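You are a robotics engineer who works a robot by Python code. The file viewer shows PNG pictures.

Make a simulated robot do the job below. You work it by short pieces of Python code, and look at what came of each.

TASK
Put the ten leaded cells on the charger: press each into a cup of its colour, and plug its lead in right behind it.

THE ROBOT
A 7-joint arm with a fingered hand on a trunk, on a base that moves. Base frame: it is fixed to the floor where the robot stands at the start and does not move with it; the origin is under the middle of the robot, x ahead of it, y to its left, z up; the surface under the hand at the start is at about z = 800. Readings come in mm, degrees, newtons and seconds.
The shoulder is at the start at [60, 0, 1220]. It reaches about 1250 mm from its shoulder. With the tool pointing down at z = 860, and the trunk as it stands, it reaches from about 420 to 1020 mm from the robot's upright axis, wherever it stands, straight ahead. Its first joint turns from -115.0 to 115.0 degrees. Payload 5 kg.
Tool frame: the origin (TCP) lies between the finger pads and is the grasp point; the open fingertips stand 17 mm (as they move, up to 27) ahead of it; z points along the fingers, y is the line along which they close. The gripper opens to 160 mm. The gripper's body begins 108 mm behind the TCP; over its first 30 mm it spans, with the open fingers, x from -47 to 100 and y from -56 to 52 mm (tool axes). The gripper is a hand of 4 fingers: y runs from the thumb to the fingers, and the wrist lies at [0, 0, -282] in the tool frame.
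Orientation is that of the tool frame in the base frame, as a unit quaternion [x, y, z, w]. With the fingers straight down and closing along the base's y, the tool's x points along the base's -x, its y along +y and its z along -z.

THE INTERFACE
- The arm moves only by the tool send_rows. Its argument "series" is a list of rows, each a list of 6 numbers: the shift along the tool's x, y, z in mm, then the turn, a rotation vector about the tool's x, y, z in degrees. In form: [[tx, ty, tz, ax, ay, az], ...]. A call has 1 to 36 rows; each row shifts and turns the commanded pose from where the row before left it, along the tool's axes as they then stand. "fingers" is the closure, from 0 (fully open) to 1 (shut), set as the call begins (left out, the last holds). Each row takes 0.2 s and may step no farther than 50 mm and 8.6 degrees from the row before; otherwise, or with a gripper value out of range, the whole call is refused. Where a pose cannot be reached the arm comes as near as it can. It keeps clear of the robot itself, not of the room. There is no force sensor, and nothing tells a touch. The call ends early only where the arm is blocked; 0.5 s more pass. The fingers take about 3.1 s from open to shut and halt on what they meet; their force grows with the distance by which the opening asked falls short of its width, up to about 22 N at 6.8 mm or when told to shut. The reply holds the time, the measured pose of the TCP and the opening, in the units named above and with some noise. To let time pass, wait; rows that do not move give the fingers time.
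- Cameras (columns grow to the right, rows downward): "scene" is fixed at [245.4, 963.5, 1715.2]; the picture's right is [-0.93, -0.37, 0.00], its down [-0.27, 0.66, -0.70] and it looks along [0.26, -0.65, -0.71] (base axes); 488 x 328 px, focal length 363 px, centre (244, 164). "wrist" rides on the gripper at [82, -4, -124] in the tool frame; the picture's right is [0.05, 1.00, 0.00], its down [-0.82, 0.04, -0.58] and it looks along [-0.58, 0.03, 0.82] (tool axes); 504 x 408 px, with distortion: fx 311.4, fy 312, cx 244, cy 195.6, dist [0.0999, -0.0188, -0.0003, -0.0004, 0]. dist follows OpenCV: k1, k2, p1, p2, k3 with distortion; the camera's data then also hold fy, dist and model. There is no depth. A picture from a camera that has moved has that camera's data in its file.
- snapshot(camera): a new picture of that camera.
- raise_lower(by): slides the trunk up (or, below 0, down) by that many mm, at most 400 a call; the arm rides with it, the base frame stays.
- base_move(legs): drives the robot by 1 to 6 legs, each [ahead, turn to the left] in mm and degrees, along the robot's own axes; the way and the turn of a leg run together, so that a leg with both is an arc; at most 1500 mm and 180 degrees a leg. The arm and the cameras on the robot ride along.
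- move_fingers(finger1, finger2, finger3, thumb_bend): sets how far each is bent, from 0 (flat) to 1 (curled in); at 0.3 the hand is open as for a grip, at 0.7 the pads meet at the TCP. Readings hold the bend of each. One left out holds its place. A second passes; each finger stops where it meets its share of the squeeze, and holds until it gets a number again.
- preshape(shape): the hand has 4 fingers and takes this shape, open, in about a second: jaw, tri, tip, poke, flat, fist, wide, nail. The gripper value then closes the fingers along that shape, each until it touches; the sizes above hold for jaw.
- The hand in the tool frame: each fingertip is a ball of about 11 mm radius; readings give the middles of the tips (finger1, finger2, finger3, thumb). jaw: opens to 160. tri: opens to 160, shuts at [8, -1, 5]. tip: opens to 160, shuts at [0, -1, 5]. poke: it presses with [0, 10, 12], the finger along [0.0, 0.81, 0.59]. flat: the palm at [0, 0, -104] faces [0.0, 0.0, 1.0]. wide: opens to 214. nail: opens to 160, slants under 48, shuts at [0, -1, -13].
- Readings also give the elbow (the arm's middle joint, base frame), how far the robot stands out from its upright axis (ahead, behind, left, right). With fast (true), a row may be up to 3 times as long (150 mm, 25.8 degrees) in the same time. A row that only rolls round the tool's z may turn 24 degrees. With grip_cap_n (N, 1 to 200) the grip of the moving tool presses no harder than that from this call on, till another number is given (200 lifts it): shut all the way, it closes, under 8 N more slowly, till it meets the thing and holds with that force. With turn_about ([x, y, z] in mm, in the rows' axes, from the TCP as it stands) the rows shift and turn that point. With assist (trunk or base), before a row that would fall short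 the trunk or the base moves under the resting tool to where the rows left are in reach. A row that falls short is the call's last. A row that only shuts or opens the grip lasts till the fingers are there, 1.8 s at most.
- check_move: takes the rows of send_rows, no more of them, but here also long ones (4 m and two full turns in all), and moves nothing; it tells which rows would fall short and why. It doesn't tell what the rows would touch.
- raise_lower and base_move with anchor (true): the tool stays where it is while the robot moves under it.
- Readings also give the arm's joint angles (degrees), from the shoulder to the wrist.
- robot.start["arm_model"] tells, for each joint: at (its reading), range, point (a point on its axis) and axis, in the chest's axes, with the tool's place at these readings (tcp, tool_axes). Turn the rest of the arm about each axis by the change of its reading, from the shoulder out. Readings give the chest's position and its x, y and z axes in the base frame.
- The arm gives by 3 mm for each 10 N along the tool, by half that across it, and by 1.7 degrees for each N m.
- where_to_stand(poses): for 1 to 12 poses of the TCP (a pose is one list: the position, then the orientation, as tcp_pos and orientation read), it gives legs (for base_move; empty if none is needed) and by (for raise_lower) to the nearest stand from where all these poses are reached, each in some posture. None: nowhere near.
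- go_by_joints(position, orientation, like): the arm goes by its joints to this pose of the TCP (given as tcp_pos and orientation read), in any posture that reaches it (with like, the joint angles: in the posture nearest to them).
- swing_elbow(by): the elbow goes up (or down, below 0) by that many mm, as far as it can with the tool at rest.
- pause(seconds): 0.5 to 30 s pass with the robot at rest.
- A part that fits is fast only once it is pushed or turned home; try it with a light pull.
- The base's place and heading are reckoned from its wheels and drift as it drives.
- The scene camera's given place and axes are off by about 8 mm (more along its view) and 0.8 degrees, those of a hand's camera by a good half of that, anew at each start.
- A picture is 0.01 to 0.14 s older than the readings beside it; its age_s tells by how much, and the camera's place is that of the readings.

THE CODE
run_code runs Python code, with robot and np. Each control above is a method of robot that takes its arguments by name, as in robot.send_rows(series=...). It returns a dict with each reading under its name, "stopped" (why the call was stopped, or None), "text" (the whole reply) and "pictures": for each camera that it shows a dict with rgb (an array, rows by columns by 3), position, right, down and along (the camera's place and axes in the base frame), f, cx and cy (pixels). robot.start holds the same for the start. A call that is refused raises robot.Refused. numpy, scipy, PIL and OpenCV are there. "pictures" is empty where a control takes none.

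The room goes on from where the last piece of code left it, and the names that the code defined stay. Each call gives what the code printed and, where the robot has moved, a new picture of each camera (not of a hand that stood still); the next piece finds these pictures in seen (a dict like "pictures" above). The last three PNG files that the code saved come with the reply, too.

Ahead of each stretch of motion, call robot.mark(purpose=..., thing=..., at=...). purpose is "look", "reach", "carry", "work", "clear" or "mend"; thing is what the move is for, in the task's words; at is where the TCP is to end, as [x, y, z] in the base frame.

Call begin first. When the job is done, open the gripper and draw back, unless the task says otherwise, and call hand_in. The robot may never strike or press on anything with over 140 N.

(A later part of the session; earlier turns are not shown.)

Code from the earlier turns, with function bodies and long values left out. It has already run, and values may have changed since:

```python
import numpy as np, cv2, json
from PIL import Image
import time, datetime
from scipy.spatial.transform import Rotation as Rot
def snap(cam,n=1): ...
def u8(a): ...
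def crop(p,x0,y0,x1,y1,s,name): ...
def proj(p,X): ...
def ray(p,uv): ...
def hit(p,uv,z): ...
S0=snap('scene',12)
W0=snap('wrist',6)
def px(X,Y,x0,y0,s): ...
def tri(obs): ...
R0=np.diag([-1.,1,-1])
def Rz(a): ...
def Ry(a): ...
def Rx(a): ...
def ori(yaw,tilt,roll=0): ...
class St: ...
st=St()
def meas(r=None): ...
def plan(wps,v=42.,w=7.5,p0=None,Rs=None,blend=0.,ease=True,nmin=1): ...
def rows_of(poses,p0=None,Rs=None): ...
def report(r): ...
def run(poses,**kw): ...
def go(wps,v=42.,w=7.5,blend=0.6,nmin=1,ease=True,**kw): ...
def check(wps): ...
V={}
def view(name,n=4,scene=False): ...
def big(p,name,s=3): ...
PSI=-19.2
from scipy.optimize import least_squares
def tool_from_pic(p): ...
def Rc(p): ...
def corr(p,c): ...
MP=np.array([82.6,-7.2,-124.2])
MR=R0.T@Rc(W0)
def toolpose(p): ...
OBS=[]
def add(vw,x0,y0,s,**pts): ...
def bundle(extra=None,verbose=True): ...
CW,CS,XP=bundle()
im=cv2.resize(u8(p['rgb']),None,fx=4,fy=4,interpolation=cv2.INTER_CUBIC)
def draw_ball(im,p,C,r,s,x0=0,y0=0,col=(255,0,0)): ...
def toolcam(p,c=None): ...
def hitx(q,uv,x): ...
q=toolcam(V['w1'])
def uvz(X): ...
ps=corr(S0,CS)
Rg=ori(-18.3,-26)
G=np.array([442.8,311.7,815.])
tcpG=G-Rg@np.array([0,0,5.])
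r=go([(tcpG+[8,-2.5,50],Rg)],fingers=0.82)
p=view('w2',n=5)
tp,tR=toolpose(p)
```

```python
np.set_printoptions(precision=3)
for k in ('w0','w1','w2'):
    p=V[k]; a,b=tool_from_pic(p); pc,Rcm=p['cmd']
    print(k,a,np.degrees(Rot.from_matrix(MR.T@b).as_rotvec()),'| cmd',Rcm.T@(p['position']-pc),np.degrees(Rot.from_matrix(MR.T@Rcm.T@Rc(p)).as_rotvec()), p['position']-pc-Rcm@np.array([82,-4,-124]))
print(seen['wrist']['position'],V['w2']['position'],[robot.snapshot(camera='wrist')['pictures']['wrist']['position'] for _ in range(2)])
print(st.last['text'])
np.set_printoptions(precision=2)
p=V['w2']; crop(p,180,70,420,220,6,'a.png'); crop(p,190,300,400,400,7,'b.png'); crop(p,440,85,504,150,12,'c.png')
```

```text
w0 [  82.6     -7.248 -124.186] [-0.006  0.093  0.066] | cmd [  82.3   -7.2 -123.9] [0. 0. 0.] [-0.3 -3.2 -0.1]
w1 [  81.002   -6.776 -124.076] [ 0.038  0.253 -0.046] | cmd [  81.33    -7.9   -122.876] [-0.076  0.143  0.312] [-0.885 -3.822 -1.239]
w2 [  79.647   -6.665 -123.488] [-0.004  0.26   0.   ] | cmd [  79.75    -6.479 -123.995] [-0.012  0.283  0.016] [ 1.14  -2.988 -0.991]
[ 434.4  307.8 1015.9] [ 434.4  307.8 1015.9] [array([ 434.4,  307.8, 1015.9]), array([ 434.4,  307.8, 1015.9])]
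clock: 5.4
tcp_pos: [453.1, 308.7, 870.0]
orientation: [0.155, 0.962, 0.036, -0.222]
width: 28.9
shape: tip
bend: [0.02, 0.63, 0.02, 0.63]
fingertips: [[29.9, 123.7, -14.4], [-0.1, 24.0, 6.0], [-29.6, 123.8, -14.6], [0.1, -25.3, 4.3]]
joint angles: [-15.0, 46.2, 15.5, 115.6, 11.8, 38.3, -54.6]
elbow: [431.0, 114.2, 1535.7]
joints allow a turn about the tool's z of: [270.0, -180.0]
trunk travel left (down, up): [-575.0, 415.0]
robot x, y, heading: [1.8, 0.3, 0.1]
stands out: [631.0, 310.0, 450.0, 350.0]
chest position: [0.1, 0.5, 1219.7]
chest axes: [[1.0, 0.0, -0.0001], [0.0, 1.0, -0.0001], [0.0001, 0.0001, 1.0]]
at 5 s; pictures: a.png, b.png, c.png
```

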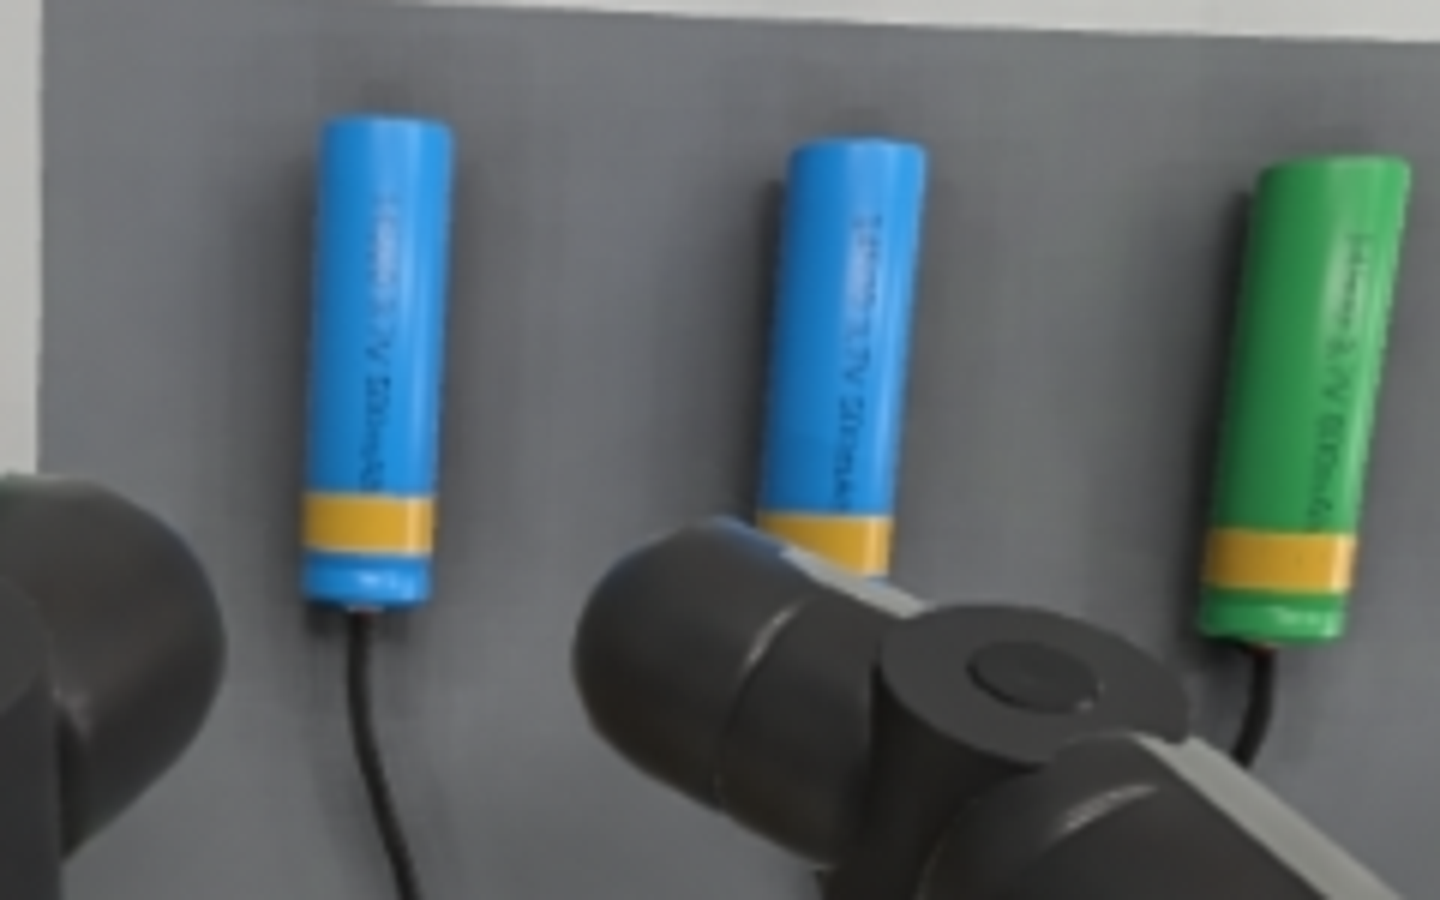

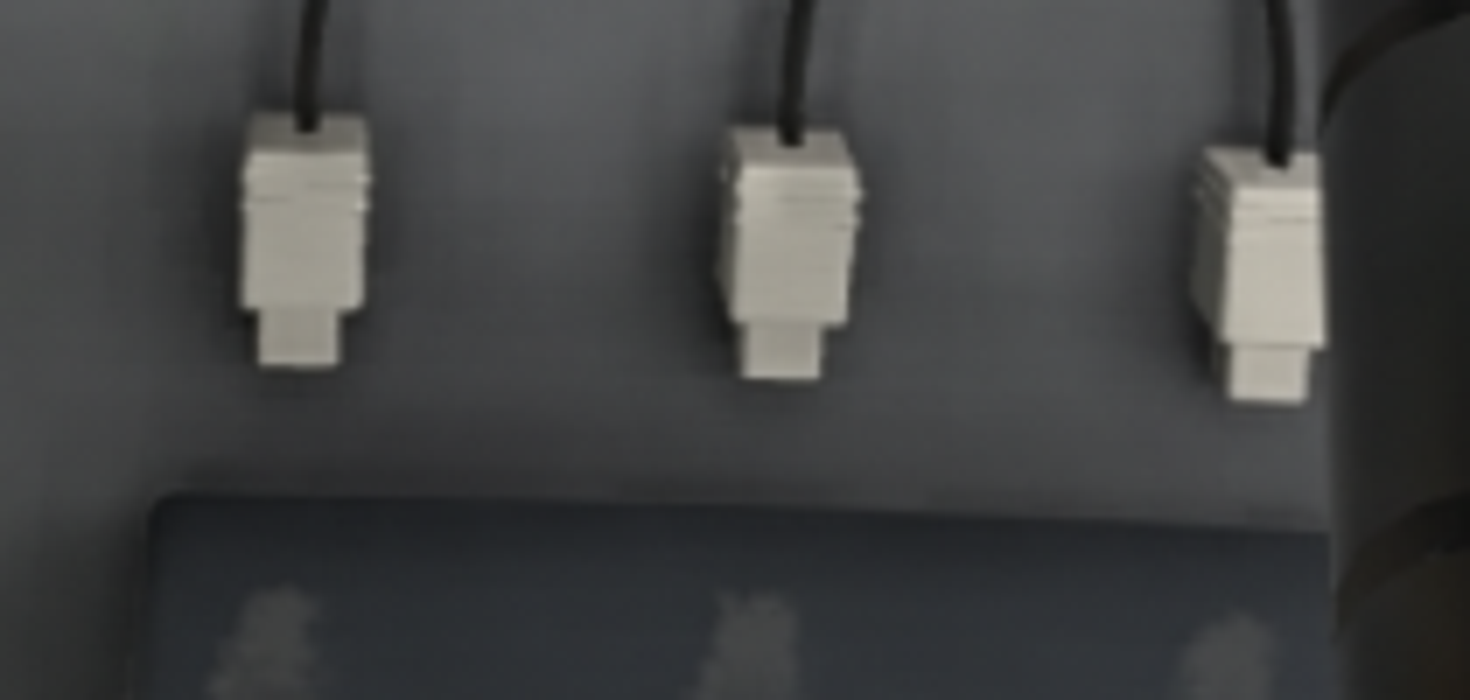

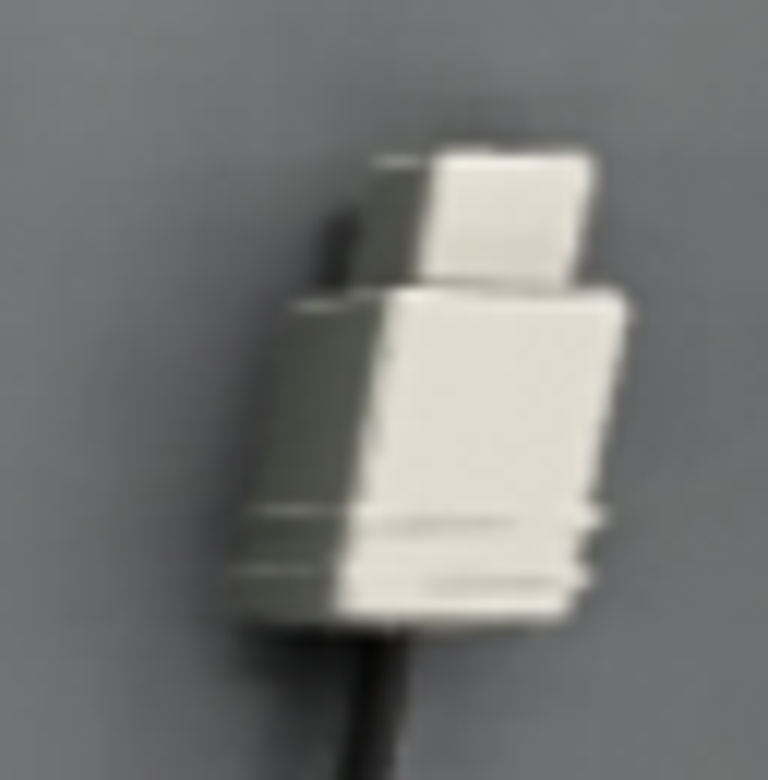

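```python
OBS=[o for o in OBS if not o[1].startswith('band')]
add('w2',190,300,7,noseA=(299,367),noseB=(781,379),noseC=(1267,402),shA=(302,307),shB=(790,322),bkA=(307,150),bkB=(797,163))
add('w1',190,0,7,shA=(211,1186),shB=(518,1194),bkA=(212,1089),bkB=(523,1099))
add('w1',190,0,7,bandA=(211,243),bandC=(947,267))
add('w2',180,70,6,bandA=(369,522),bandC=(1284,562))
add('w2',0,0,3,mat1=(561,199),mat2=(502,195),tube=(138,431)); add('w1',0,0,3,tube=(286,55))
add('S',60,150,6,mat1=(1340,438),mat2=(1352,420),tube=(1333,255))
from scipy.ndimage import map_coordinates
def edge_pts(img,c,angs,r0,r1,chan=None):
    g=img.mean(2) if chan is None else chan; out=[]
    for a in np.radians(angs):
        rr=np.arange(r0,r1,0.1); x=c[0]+rr*np.cos(a); y=c[1]+rr*np.sin(a)
        v=map_coordinates(g,[y,x],order=3); d=np.abs(np.gradient(v)); i=d.argmax(); out.append([x[i],y[i]])
    return np.array(out)
p=V['w2']
EF=edge_pts(p['rgb'],(298,180),np.arange(120,260,10),17,28); ET=edge_pts(p['rgb'],(191,177),np.arange(-70,50,10),21,32)
def fitball(q,E):
    d=ray(q,E); s=least_squares(lambda x: np.arccos(d@(np.r_[x[:2],1]/np.linalg.norm(np.r_[x[:2],1])))-x[2],np.r_[d.mean(0)[:2]/d.mean(0)[2],0.07])
    c=np.r_[s.x[:2],1]; return c/np.linalg.norm(c),s.x[2],np.std(s.fun)*311
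q=toolcam(p)
for E,C in ((EF,[0,24,6]),(ET,[0,-25.3,4.3])):
    c,a,e=fitball(q,E); D=np.linalg.norm(C-q['position']); print(q['position']+c*D,np.sin(a)*D,e)
def camfrom(p,c,src,d=np.zeros(6)):
    if src=='pic': pos,R=toolpose(p)
    else: pos,R=p[src]
    pos=pos+d[:3]; R=R@Rot.from_rotvec(np.radians(d[3:])).as_matrix()
    q=dict(p); q['position']=pos+R@MP; q['right'],q['down'],q['along']=(R@MR).T; return corr(q,c)
BALLS=[('w2',EF,np.array([0,24,6.]),11),('w2',ET,np.array([0,-25.3,4.3]),13)]
def bundle(src='cmd',sp=0.5,sr=0.12,verbose=True,extra=None,skip=()):
    names=sorted({n for _,n,_ in OBS if sum(1 for o in OBS if o[1]==n)>1})
    vs=sorted({o[0] for o in OBS}-{'S'})
    X0=[tri([(V[v],uv) for v,m,uv in OBS if m==n])[0] for n in names]
    nv=len(vs)
    def res(x,det=False):
        cw,cs=x[:6],x[6:12]; D=x[12:12+6*nv].reshape(-1,6); X=dict(zip(names,x[12+6*nv:].reshape(-1,3)))
        cams={v:camfrom(V[v],cw,src,d) for v,d in zip(vs,D)}; cams['S']=corr(S0,cs)
        r=[(proj(cams[v],X[n])-uv)/0.3 for v,n,uv in OBS if n in X]
        if det: return [(v,n,np.round(q*0.3,2)) for (v,n,uv),q in zip([o for o in OBS if o[1] in X],r)]
        r+= [cw[:3]/4,cw[3:]/0.45,cs[:3]/8,cs[3:]/0.8,(D[:,:3]/sp).ravel(),(D[:,3:]/sr).ravel()]
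        deck=[X[n][2] for n in names if n.startswith('port') or n in('cF','cB')]
        r.append((np.array(deck)-np.mean(deck))/0.2)
        for v,E,C,rad in BALLS:
            q=toolcam(V[v],cw); dd=C-q['position']; L=np.linalg.norm(dd)
            r.append((np.arccos(ray(q,E)@dd/L)*L-np.arcsin(rad/L)*L)/0.8)
        if extra: r+=extra(cw,cs,X)
        return np.concatenate(r)
    s=least_squares(res,np.r_[np.zeros(12+6*nv),np.ravel(X0)],loss='soft_l1',f_scale=2)
    sd=np.sqrt(np.diag(np.linalg.inv(s.jac.T@s.jac)))
    X=dict(zip(names,s.x[12+6*nv:].reshape(-1,3))); D=dict(zip(vs,s.x[12:12+6*nv].reshape(-1,6)))
    print(src,'cost',s.cost,'cw',s.x[:6],sd[:6],'cs',s.x[6:12])
    if verbose:
        print(D)
        for i,n in enumerate(names): print(n,X[n],sd[12+6*nv+3*i:15+6*nv+3*i])
        print([(v,n,q) for v,n,q in res(s.x,True) if np.abs(q).max()>0.5])
    return s.x[:6],s.x[6:12],X,D
for src in ('pic','meas'): 
    a=bundle(src,verbose=False); print(a[2]['port10'],a[2]['bandA'],a[2]['mat1'])
CW,CS,XP,DV=bundle('cmd')
```

```text
[ 0.33 23.43  6.34] 10.14281037689682 0.19997603635483524
[  0.52 -27.54   4.29] 12.409959264757957 0.14941773361632416
pic cost 31.573619805992614 cw [ 1.1   1.06 13.02  0.31  0.59 -0.08] [0.63 0.6  2.11 0.23 0.24 0.18] cs [-2.3  -1.12  4.72  0.51  0.11 -0.68]
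[693.35 249.72 820.69] [446.31 311.57 796.53] [382.64 293.37 789.52]
meas cost 35.9196478427386 cw [ 0.35  1.91 12.    0.61  0.9  -0.14] [0.66 0.64 2.18 0.24 0.25 0.18] cs [-2.39 -2.95  6.12  0.47  0.23 -0.91]
[689.96 249.85 822.83] [443.58 311.22 799.53] [380.09 293.02 793.26]
cmd cost 36.20356674907051 cw [ 1.04  1.62 12.61  0.51  0.63 -0.24] [0.65 0.65 2.16 0.25 0.25 0.19] cs [-0.96 -1.29  1.79  0.53  0.13 -1.04]
{'w0': array([-0.18, -0.35, -0.04,  0.06,  0.04, -0.07]), 'w1': array([-0.68,  0.34, -0.18, -0.06,  0.06,  0.06]), 'w2': array([ 1.09,  0.02,  0.22, -0.  , -0.06, -0.06])}
bandA [443.61 310.88 798.36] [1.04 0.65 4.1 ]
bandC [474.52 406.32 798.79] [1.04 1.02 3.25]
bkA [556.16 274.51 793.55] [1.28 0.82 3.15]
bkB [571.94 322.86 792.81] [1.3  0.81 3.18]
cB [712.92 213.25 820.96] [1.49 1.19 2.9 ]
cF [594.72 252.1  821.03] [1.14 0.87 2.88]
cup10 [631.66 269.42 839.58] [1.19 0.91 2.74]
cup8 [659.99 357.19 839.7 ] [1.49 1.04 3.08]
cup9 [646.1  313.5  839.65] [1.57 0.94 3.24]
mat1 [379.81 292.41 791.13] [1.24 0.76 3.37]
mat2 [376.94 281.03 794.14] [1.27 0.8  3.42]
noseA [578.29 267.63 794.18] [1.16 0.85 2.82]
noseB [593.36 315.45 794.24] [1.18 0.85 2.91]
noseC [609.62 363.75 793.27] [1.28 0.93 3.06]
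port10 [691.59 249.99 820.89] [1.37 1.12 2.9 ]
port7 [733.31 382.68 820.93] [1.46 1.35 2.9 ]
port8 [719.62 338.34 820.94] [1.42 1.24 2.9 ]
port9 [705.69 293.86 820.84] [1.37 1.2  2.9 ]
screw [647.88 219.69 790.02] [1.37 1.07 3.06]
shA [571.11 269.83 795.56] [1.32 0.84 3.13]
shB [586.35 317.82 795.93] [1.32 0.83 3.14]
sign [733.23 168.8  787.95] [1.74 1.35 3.38]
tube [411.96 221.01 844.94] [1.09 1.16 3.28]
[('w1', 'cup10', array([-0.18, -0.52]))]
at 5 s; pictures: none, as the robot has not moved
```

```python
BALLS=[]
def extra(cw,cs,X):
    q=toolcam(V['w2'],cw); out=[]
    c,a,_=FB[0]; c=Rc(q)@c; C=np.array([0,24,6.]); D=np.linalg.norm(C-q['position']); F=q['position']+c*D; rf=np.sin(a)*D
    out.append((F-C)/0.5)
    c,a,_=FB[1]; c=Rc(q)@c; C=np.array([0,-27.3,4.3]); D=np.linalg.norm(C-q['position']); T=q['position']+c*D; rt=np.sin(a)*D
    out.append((T-C)/[0.6,2,1]); out.append(np.array([(F[1]-rf-T[1]-rt-28.9)/0.8]))
    return out
qq=dict(V['w2']); qq['position']=np.zeros(3); qq['right'],qq['down'],qq['along']=np.eye(3)
FB=[fitball(qq,EF),fitball(qq,ET)]
for src in ('pic','meas'): 
    a=bundle(src,verbose=False,extra=extra); print(a[2]['port10'],a[2]['bandA'],a[2]['mat1'])
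CW,CS,XP,DV=bundle('cmd',extra=extra)
p=camfrom(V['w2'],CW,'cmd',DV['w2'])
for z in (800,805,809):
    a=hit(p,px(388,117,180,70,6),z+3);b=hit(p,px(366,604,180,70,6),z); l=hit(p,px(305,522,180,70,6),z); r_=hit(p,px(435,524,180,70,6),z)
    print(z,a,b,np.linalg.norm((a-b)[:2]),np.linalg.norm(l-r_),np.degrees(np.arctan2(*(b-a)[[1,0]])))
```

```text
pic cost 12.027109332723292 cw [ 0.33  0.93  0.9  -0.21  0.47  0.24] [0.85 0.63 2.07 0.21 0.23 0.18] cs [-2.07 -2.71  3.11  0.89  0.26 -0.31]
[689.63 247.7  835.46] [444.85 310.63 810.47] [381.72 292.95 803.01]
meas cost 12.686085080470232 cw [-0.6   1.9  -0.1   0.1   0.77  0.17] [0.88 0.63 2.05 0.21 0.24 0.18] cs [-2.04 -4.71  4.13  0.84  0.37 -0.55]
[686.37 247.71 837.46] [442.1  310.12 813.22] [379.1  292.42 806.63]
cmd cost 14.588725616705359 cw [0.22 1.64 0.25 0.02 0.48 0.09] [0.86 0.64 2.07 0.21 0.24 0.18] cs [-0.7  -3.04 -0.11  0.9   0.28 -0.67]
{'w0': array([ 0.08, -0.08,  0.29, -0.02, -0.04, -0.04]), 'w1': array([-0.29, -0.24, -0.47,  0.02,  0.04,  0.09]), 'w2': array([ 0.19,  0.34,  0.14, -0.02,  0.  , -0.06])}
bandA [442.01 309.9  812.27] [0.8  0.8  4.06]
bandC [473.26 404.34 812.56] [0.85 1.14 3.19]
bkA [553.35 273.13 808.5 ] [1.16 0.91 3.04]
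bkB [569.33 320.94 807.67] [1.2  0.92 3.07]
cB [708.9  211.18 835.84] [1.39 1.21 2.74]
cF [591.41 250.46 835.83] [1.03 0.94 2.71]
cup10 [628.31 267.58 853.71] [1.1  0.99 2.62]
cup8 [656.93 354.69 854.  ] [1.41 1.1  2.94]
cup9 [642.85 311.35 853.99] [1.48 1.02 3.08]
mat1 [378.72 291.94 804.83] [1.   0.88 3.25]
mat2 [375.8  280.7  807.87] [1.04 0.91 3.3 ]
noseA [575.57 266.03 808.72] [1.02 0.93 2.69]
noseB [590.84 313.47 808.77] [1.05 0.95 2.78]
noseC [607.32 361.38 807.81] [1.18 1.03 2.93]
port10 [687.83 247.85 835.75] [1.28 1.15 2.74]
port7 [730.1  379.47 835.79] [1.34 1.37 2.74]
port8 [716.26 335.49 835.8 ] [1.32 1.27 2.74]
port9 [702.18 291.41 835.71] [1.27 1.22 2.74]
screw [644.27 217.98 805.22] [1.26 1.11 2.91]
shA [568.13 268.39 810.6 ] [1.21 0.93 3.02]
shB [583.57 315.86 810.86] [1.23 0.93 3.03]
sign [728.51 166.95 804.15] [1.65 1.32 3.18]
tube [409.84 221.5  859.22] [0.91 1.22 3.18]
[('w1', 'cup10', array([-0.21, -0.56]))]
800 [401.06 323.67 803.  ] [451.52 307.07 800.  ] 53.120920184741045 15.007495273639398 -18.216586125351828
805 [401.82 323.31 808.  ] [451.11 307.09 805.  ] 51.888140008698656 14.66247571725884 -18.21487202197729
809 [402.43 323.01 812.  ] [450.78 307.1  809.  ] 50.90191590275955 14.38646007215442 -18.21344095995245
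at 5 s; pictures: none, as the robot has not moved
```

```python
a=hit(p,px(388,117,180,70,6),811.5);b=hit(p,px(366,604,180,70,6),808.5)
ax=(b-a);ax[2]=0;ax/=np.linalg.norm(ax)
yaw=np.degrees(np.arctan2(ax[1],ax[0])); Rg=ori(yaw,-31)
G=b-ax*12.5; G[2]=801+10.8
tcpG=G-Rg@np.array([0,-0.6,5.5]); print(yaw,tcpG)
robot.mark(purpose='reach',thing='blue leaded cell',at=list(map(float,tcpG)))
r=go([(tcpG+[0,0,14],Rg),(tcpG,Rg,12)]); print(r['fingertips'],r['bend'])
p=view('w3',n=5); big(p,'a.png'); print(toolpose(p)[0]-st.p)
```

```text
-18.21362286799874 [441.82 310.69 816.51]
t 6.7 stop None tcp [441.2 309.  818.8] err [-0.62 -1.69  2.29] rot err [0.55 0.04 0.34] w 29.2 J [-13.4, 53.6, 16.5, 112.4, 12.0, 39.0, -56.6]
[[29.9, 123.7, -14.4], [-0.1, 24.0, 6.0], [-29.6, 123.8, -14.6], [0.1, -25.3, 4.3]] [0.02, 0.63, 0.02, 0.63]
[ 3.03 -1.44  1.64]
at 7 s; pictures: scene, wrist, a.png
```

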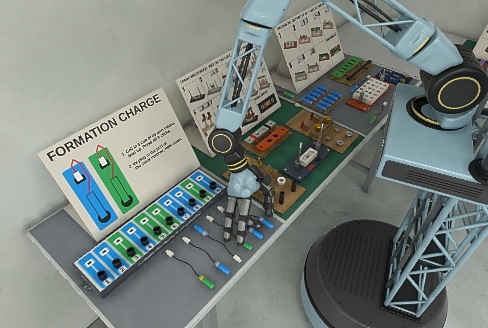

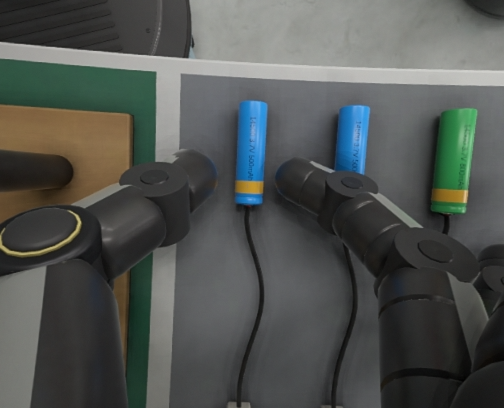

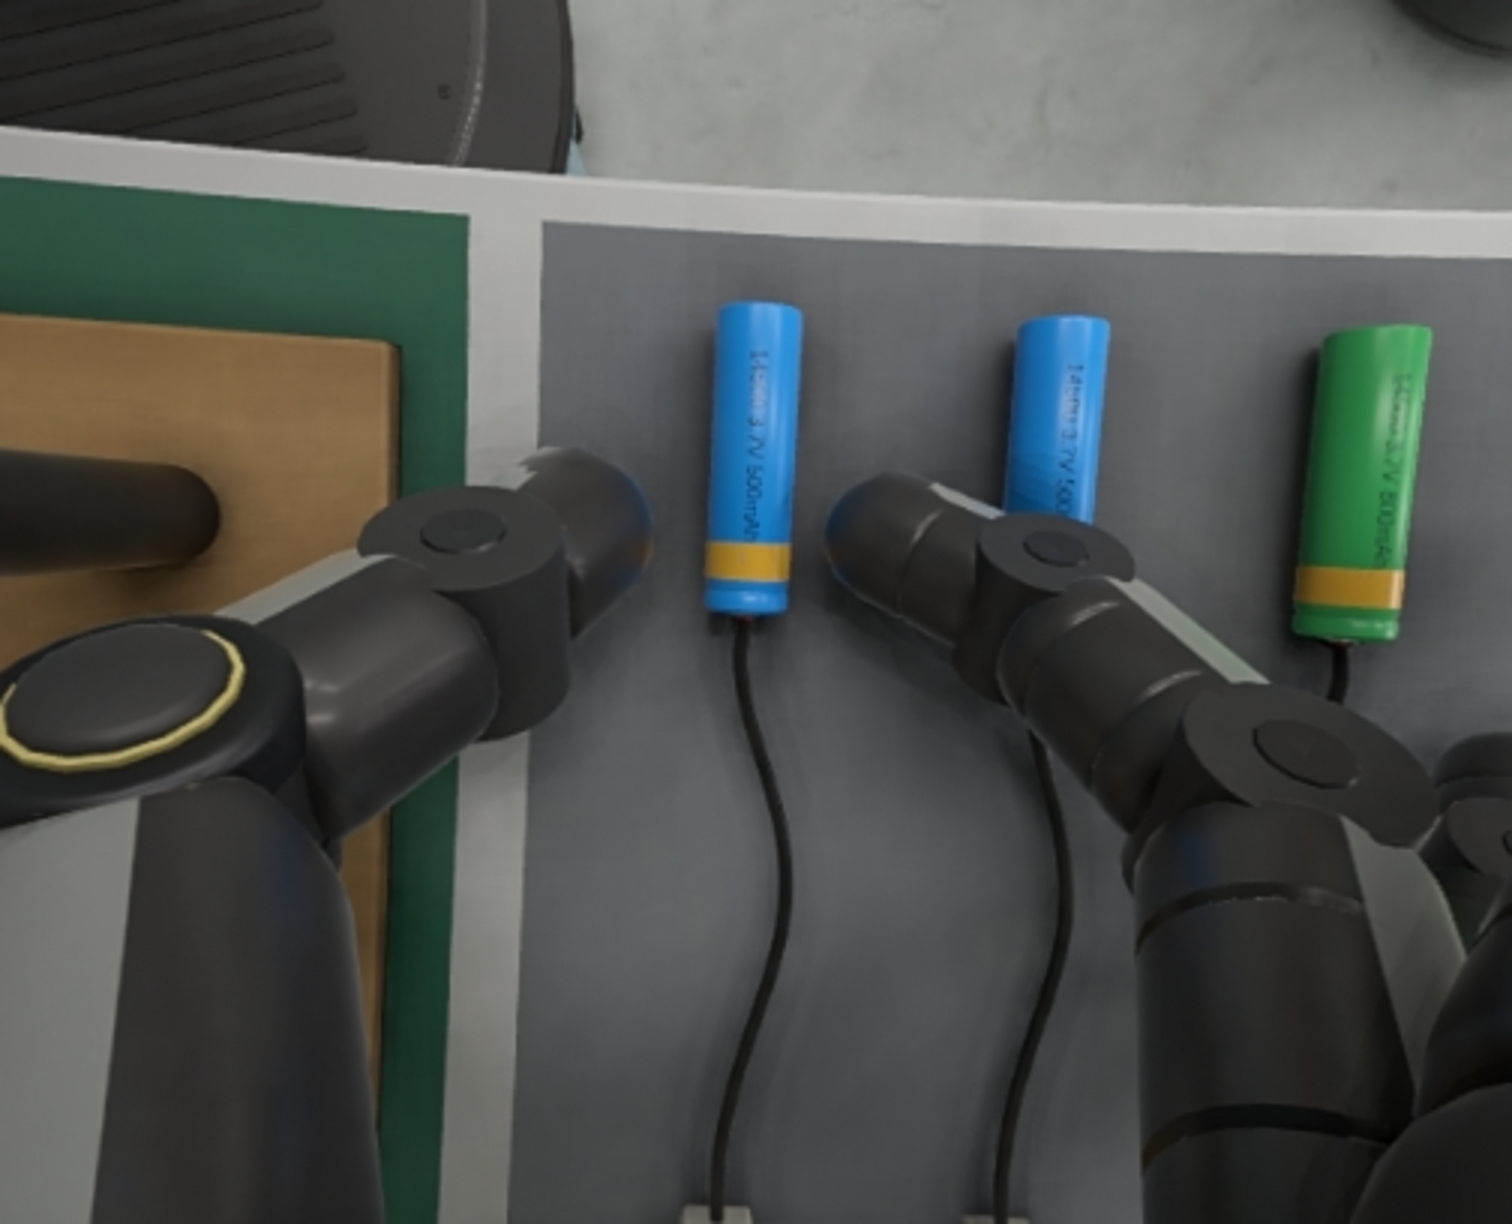

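```python
def match(pa,pb,ca,cb,uv,z,half=9):
    """refine the place in picture b of the patch at uv in a (lying flat at height z)"""
    g=np.stack(np.meshgrid(np.arange(-half,half+1.),np.arange(-half,half+1.)),-1)
    X=hit(ca,np.asarray(uv)+g,z); ub=proj(cb,X); A=pa['rgb'];B=pb['rgb']
    ta=np.stack([map_coordinates(A[...,c],[(uv[1]+g[...,1]),(uv[0]+g[...,0])],order=3) for c in range(3)],-1); ta=ta-ta.mean((0,1)); ta/=np.linalg.norm(ta)
    def f(d):
        tb=np.stack([map_coordinates(B[...,c],[ub[...,1]+d[1],ub[...,0]+d[0]],order=1) for c in range(3)],-1); tb=tb-tb.mean((0,1)); return (tb/np.linalg.norm(tb)-ta).ravel()
    best=min(((np.sum(f(np.array([i,j]))**2),i,j) for i in range(-8,9,2) for j in range(-8,9,2)))
    s=least_squares(f,np.array(best[1:],float)+.01,diff_step=None,x_scale=1)
    return ub[half,half]+s.x,2*s.cost
c2=camfrom(V['w2'],CW,'cmd',DV['w2']); c3=camfrom(V['w3'],CW,'meas')
pts={'mat1':(px(561,199,0,0,3),801),'mat2':(px(502,195,0,0,3),801),'trayc':(px(445,297,0,0,3),809),'bandA':(px(369,522,180,70,6),814),'bandC':(px(1284,562,180,70,6),814),'endA':(px(388,117,180,70,6),812),'endB':(px(860,140,180,70,6),812),'endC':(px(1335,156,180,70,6),812)}
OBS=[o for o in OBS if o[0]!='w3']
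for n,(uv,z) in pts.items():
    ub,e=match(V['w2'],V['w3'],c2,c3,uv,z); print(n,ub,round(e,3),tri([(c2,uv),(c3,ub)]))
    if not any(o[0]=='w2' and o[1]==n for o in OBS): OBS.append(('w2',n,uv))
    OBS.append(('w3',n,ub))
a=bundle('pic',extra=extra)
a=bundle('meas',extra=extra,verbose=False); print(a[2]['mat1'],a[2]['bandA'])
pm,Rm=meas(); print([pm+Rm@np.array(t) for t in st.last['fingertips']])
crop(snap('scene',5),205,200,295,265,14,'a.png')
```

```text
mat1 [180.55  73.58] 0.007 (array([375.3 , 290.8 , 791.49]), [array([-0.2,  0.1]), array([ 0.3, -0.1])])
mat2 [155.83  71.83] 0.003 (array([371.84, 278.66, 793.38]), [array([-0.2,  0.1]), array([ 0.3, -0.2])])
trayc [130.43 113.5 ] 0.02 (array([390.03, 260.55, 798.22]), [array([-0.2,  0.4]), array([ 0.3, -0.4])])
bandA [247.69 186.3 ] 0.04 (array([443.68, 309.78, 781.66]), [array([-0.3,  0.6]), array([ 0.4, -0.8])])
bandC [451.83 195.62] 0.037 (array([474.33, 405.28, 810.01]), [array([-0.1,  0.7]), array([ 0.1, -0.9])])
endA [253.2  100.33] 0.008 (array([400.59, 323.94, 799.77]), [array([0., 0.]), array([-0.1, -0. ])])
endB [355.16 104.92] 0.008 (array([417.89, 371.93, 806.29]), [array([0.2, 0.5]), array([-0.3, -0.6])])
endC [460.11 107.82] 0.019 (array([433.84, 418.89, 808.45]), [array([0.1, 0.6]), array([-0.2, -0.8])])
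pic cost 18.64051102036939 cw [ 0.56  0.49  2.32 -0.35  0.47  0.15] [0.81 0.6  2.04 0.21 0.21 0.17] cs [-0.81 -0.67  1.76  0.94  0.17 -0.17]
{'w0': array([ 0.13, -0.16,  0.23, -0.01, -0.03,  0.04]), 'w1': array([-0.07, -0.04, -0.48,  0.02,  0.03, -0.09]), 'w2': array([ 0.48, -0.24,  0.01, -0.09, -0.06,  0.02]), 'w3': array([-0.58,  0.48,  0.21,  0.05,  0.03,  0.02])}
bandA [445.83 310.14 808.19] [0.68 0.7  3.83]
bandC [477.04 403.97 811.29] [0.75 1.02 2.72]
bkA [556.78 273.46 806.24] [1.09 0.83 3.01]
bkB [572.77 321.1  805.81] [1.14 0.86 3.02]
cB [711.79 211.2  834.42] [1.31 1.14 2.75]
cF [594.28 250.67 834.33] [0.95 0.87 2.72]
cup10 [631.11 267.67 852.07] [1.03 0.93 2.61]
cup8 [660.4  354.5  851.88] [1.35 1.06 2.92]
cup9 [646.16 311.19 851.73] [1.42 0.98 3.06]
endA [407.02 323.27 812.97] [0.96 0.82 4.67]
endB [422.29 369.41 812.51] [0.69 1.21 3.47]
endC [437.47 415.79 811.81] [0.7  1.51 3.07]
mat1 [382.38 292.64 799.7 ] [0.87 0.75 2.93]
mat2 [379.26 281.31 801.88] [0.91 0.79 2.96]
noseA [578.81 266.36 806.78] [0.92 0.85 2.67]
noseB [594.12 313.59 807.16] [0.96 0.88 2.73]
noseC [610.64 361.28 806.5 ] [1.1  0.98 2.84]
port10 [690.76 247.88 834.32] [1.19 1.08 2.75]
port7 [733.84 379.18 834.35] [1.27 1.32 2.75]
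port8 [719.71 335.22 834.36] [1.24 1.22 2.75]
port9 [705.28 291.36 834.29] [1.19 1.15 2.75]
screw [647.39 218.21 803.53] [1.17 1.02 2.93]
shA [571.5  268.7  808.43] [1.14 0.85 3.  ]
shB [586.93 315.99 809.08] [1.16 0.87 2.98]
sign [731.49 167.03 802.89] [1.58 1.23 3.23]
trayc [395.2  263.16 801.85] [1.06 1.12 4.19]
tube [412.99 221.77 854.55] [0.8  1.15 3.04]
[('w1', 'cup10', array([-0.14, -0.52])), ('S', 'cB', array([-0.53, -0.13]))]
meas cost 19.381421392305494 cw [-0.32  1.57  0.65  0.01  0.71  0.07] [0.82 0.59 1.96 0.2  0.22 0.17] cs [-0.69 -2.82  0.85  0.89  0.31 -0.4 ]
[379.02 292.02 803.13] [442.49 309.57 810.26]
[array([462.68, 432.48, 845.16]), array([445.83, 332.68, 813.34]), array([511.13, 416.28, 814.66]), array([431.09, 285.65, 815.45])]
at 7 s; pictures: a.png
```

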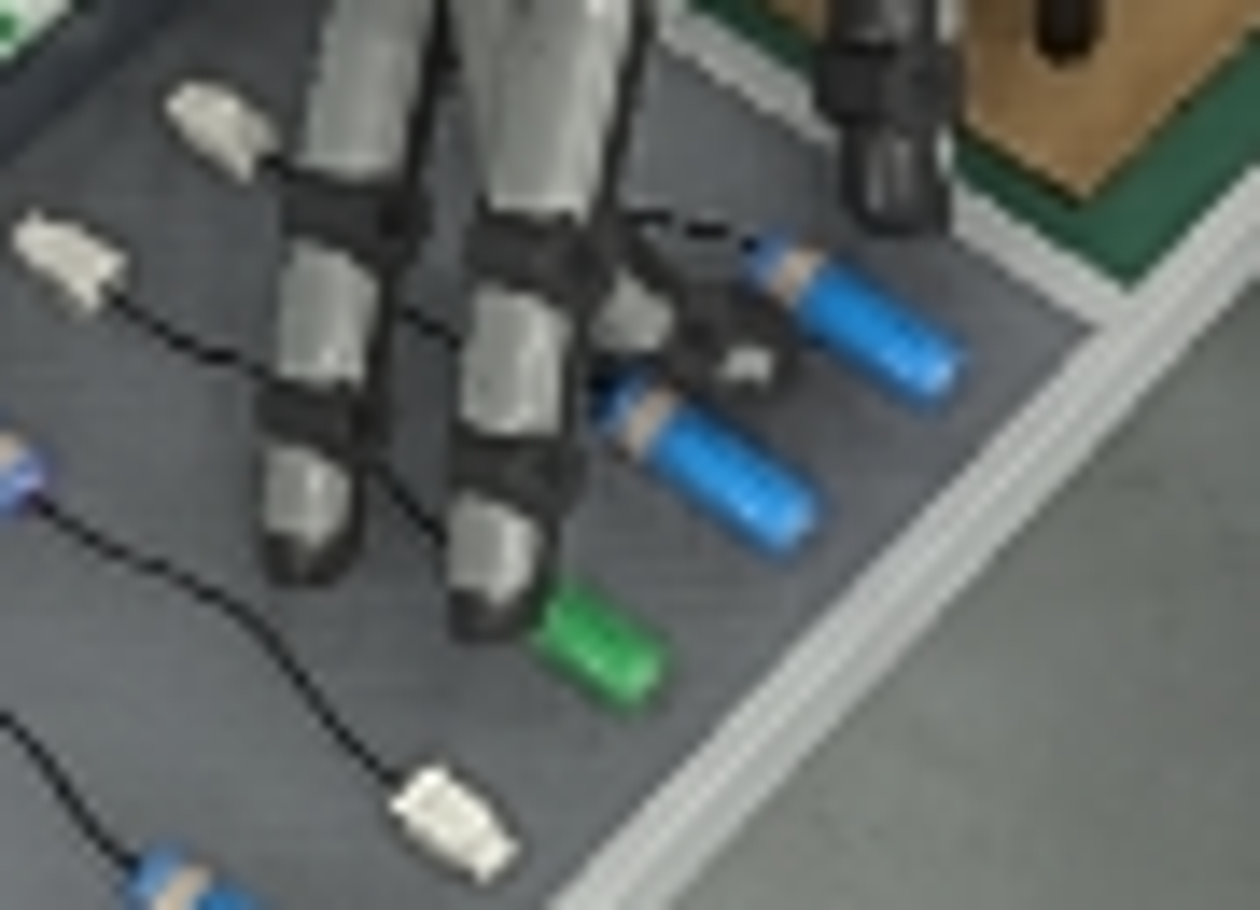

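```python
def hold(n=1,**kw): return run([(st.p.copy(),st.R.copy())]*n,**kw)
r=run([(st.p+[0,0,1.0],st.R)]*3,fingers=1.0); print(r['fingertips'],r['bend'])
p=view('w4',n=3); crop(p,150,70,350,270,6,'a.png')
```

```text
t 7.8 stop None tcp [442.2 308.6 819.8] err [ 0.38 -2.09  2.29] rot err [ 0.46 -0.08  0.17] w 9.9 J [-13.4, 53.4, 16.5, 112.6, 12.0, 38.9, -56.6]
[[29.9, 123.7, -14.4], [-0.9, 13.5, 5.9], [-29.6, 123.8, -14.6], [0.6, -19.9, 4.8]] [0.02, 0.68, 0.02, 0.67]
at 8 s; pictures: scene, wrist, a.png
```

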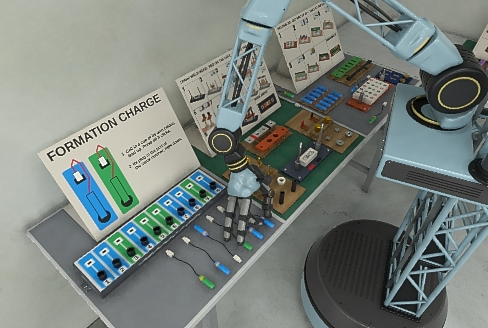

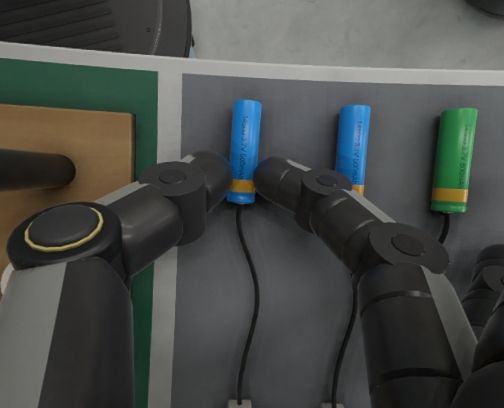

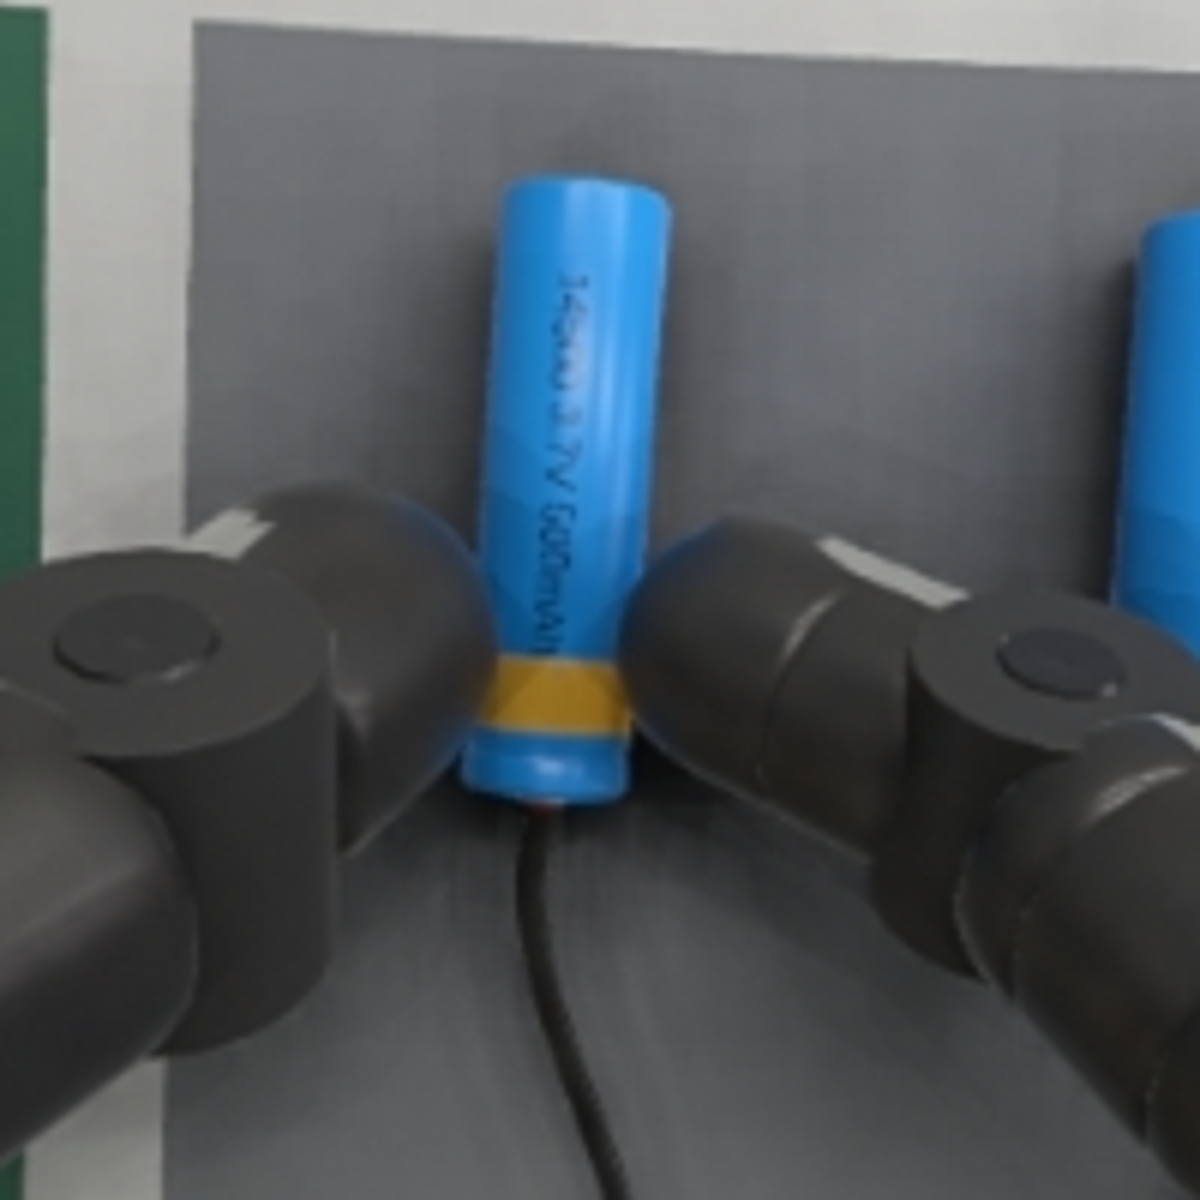

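```python
robot.mark(purpose='carry',thing='blue leaded cell to cup 10',at=[625,269,878])
r=go([(st.p+[0,0,12],st.R,12),(st.p+[10,-3,75],st.R,30)]); print(r['fingertips'],r['bend'])
p=view('w5',n=3,scene=True); big(p,'a.png'); crop(p['scene'],195,170,295,255,12,'b.png')
```

```text
t 10.1 stop None tcp [451.2 307.9 892.1] err [-0.62  0.21 -0.41] rot err [ 0.08 -0.14  0.19] w 0.0 J [-12.6, 45.9, 17.1, 114.0, 12.9, 44.7, -55.7]
[[30.9, 105.6, -1.0], [-0.1, 5.3, 6.8], [-30.2, 106.0, -0.9], [-0.1, -10.9, 3.1]] [0.18, 0.72, 0.18, 0.71]
at 10 s; pictures: scene, wrist, a.png, b.png
```

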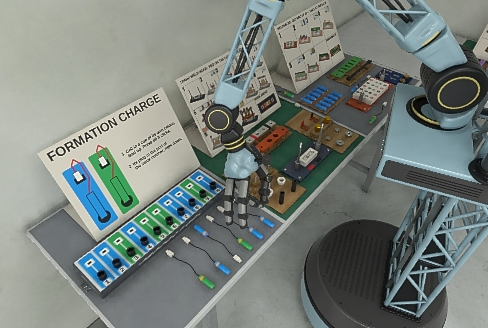

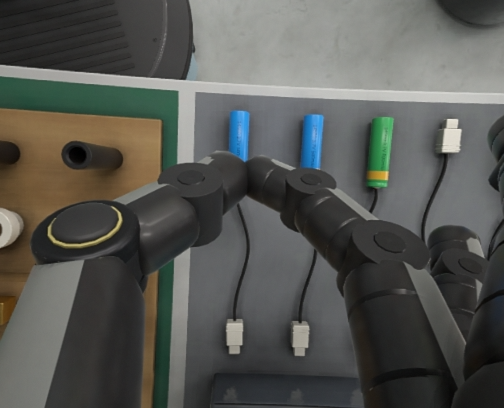

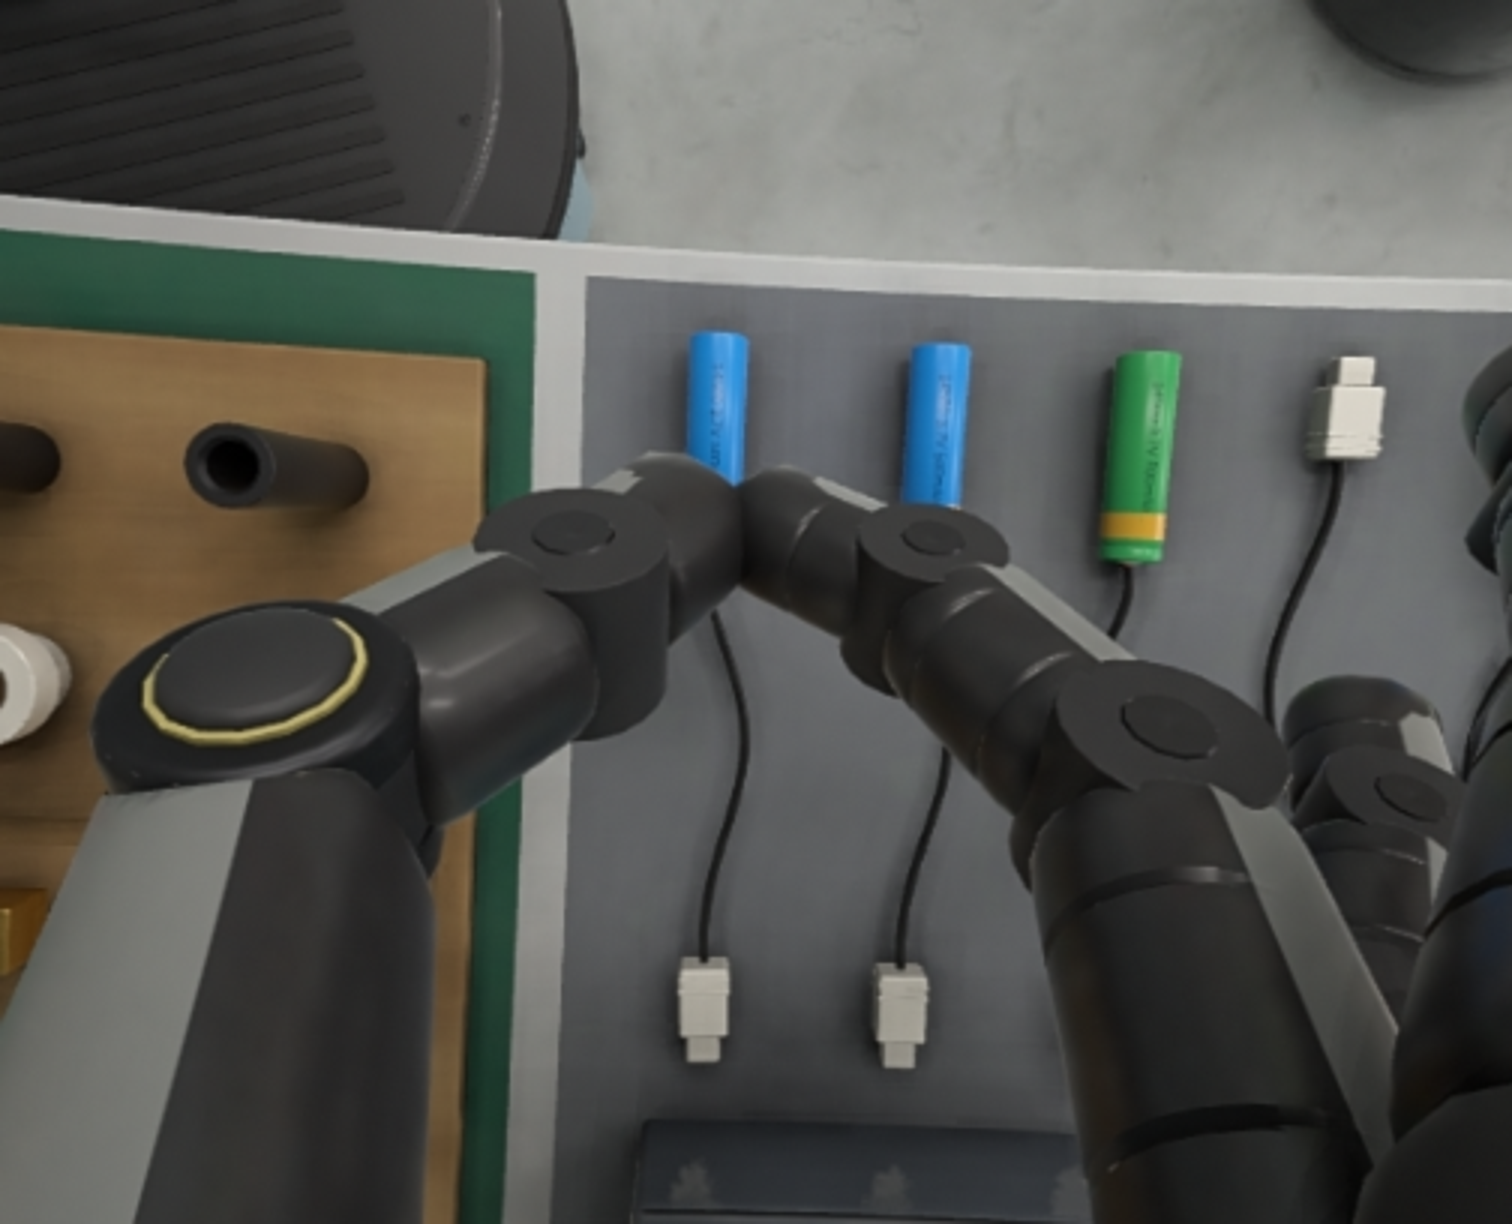

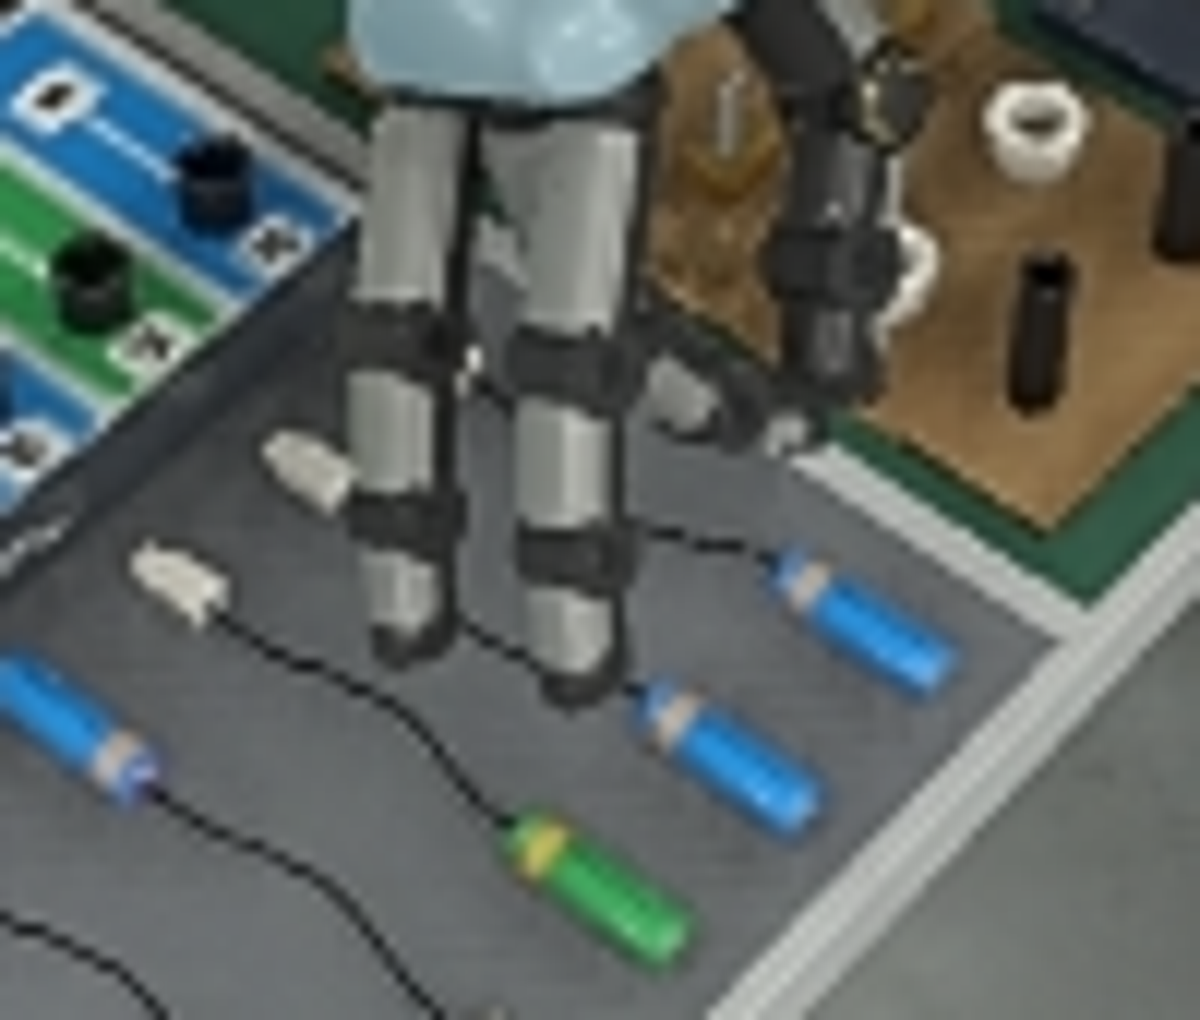

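```python
robot.mark(purpose='mend',thing='blue leaded cell (slipped from the pinch)',at=[442,310,905])
r=go([((445,309,908),ori(yaw,-10))])
r=robot.preshape(shape='nail'); st.last=r; print(r['fingertips'],r['bend'],r['width'])
r=hold(1,fingers=0.83); print(r['text'])
time.sleep(1.5)
p=view('w6',n=3,scene=True); big(p,'a.png'); crop(p['scene'],195,150,295,245,12,'b.png')
```

```text
t 11.3 stop None tcp [445.  309.2 908.3] err [0.  0.2 0.3] rot err [ 0.01  0.11 -0.2 ] w 0.0 J [-26.5, 35.5, 9.0, 124.7, 6.2, 26.4, -43.4]
[[30.0, 121.8, -12.8], [0.0, 83.1, 8.6], [-29.5, 122.1, -12.7], [0.1, -84.0, 7.0]] [0.04, 0.34, 0.04, 0.33] 159.0
t 15.3 stop None tcp [444.8 309.3 908.1] err [-0.2  0.3  0.1] rot err [ 0.22 -0.04 -0.18] w 27.3 J [-26.6, 35.6, 8.9, 124.7, 6.1, 26.4, -43.3]
clock: 15.3
tcp_pos: [444.8, 309.3, 908.1]
orientation: [0.156, 0.984, 0.012, -0.086]
width: 27.3
shape: nail
bend: [0.02, 0.7, 0.02, 0.52]
fingertips: [[29.6, 123.5, -14.1], [0.4, 21.9, -12.4], [-30.3, 123.4, -14.5], [0.2, -27.6, -13.6]]
joint angles: [-26.6, 35.6, 8.9, 124.7, 6.1, 26.4, -43.3]
elbow: [347.9, 151.5, 1604.8]
joints allow a turn about the tool's z of: [270.0, -190.0]
trunk travel left (down, up): [-575.0, 415.0]
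robot x, y, heading: [1.8, 0.3, 0.1]
stands out: [556.0, 310.0, 453.0, 350.0]
chest position: [0.9, 0.8, 1220.5]
chest axes: [[1.0, 0.0, -0.0001], [0.0, 1.0, -0.0002], [0.0001, 0.0002, 1.0]]
at 15 s; pictures: scene, wrist, a.png, b.png
```

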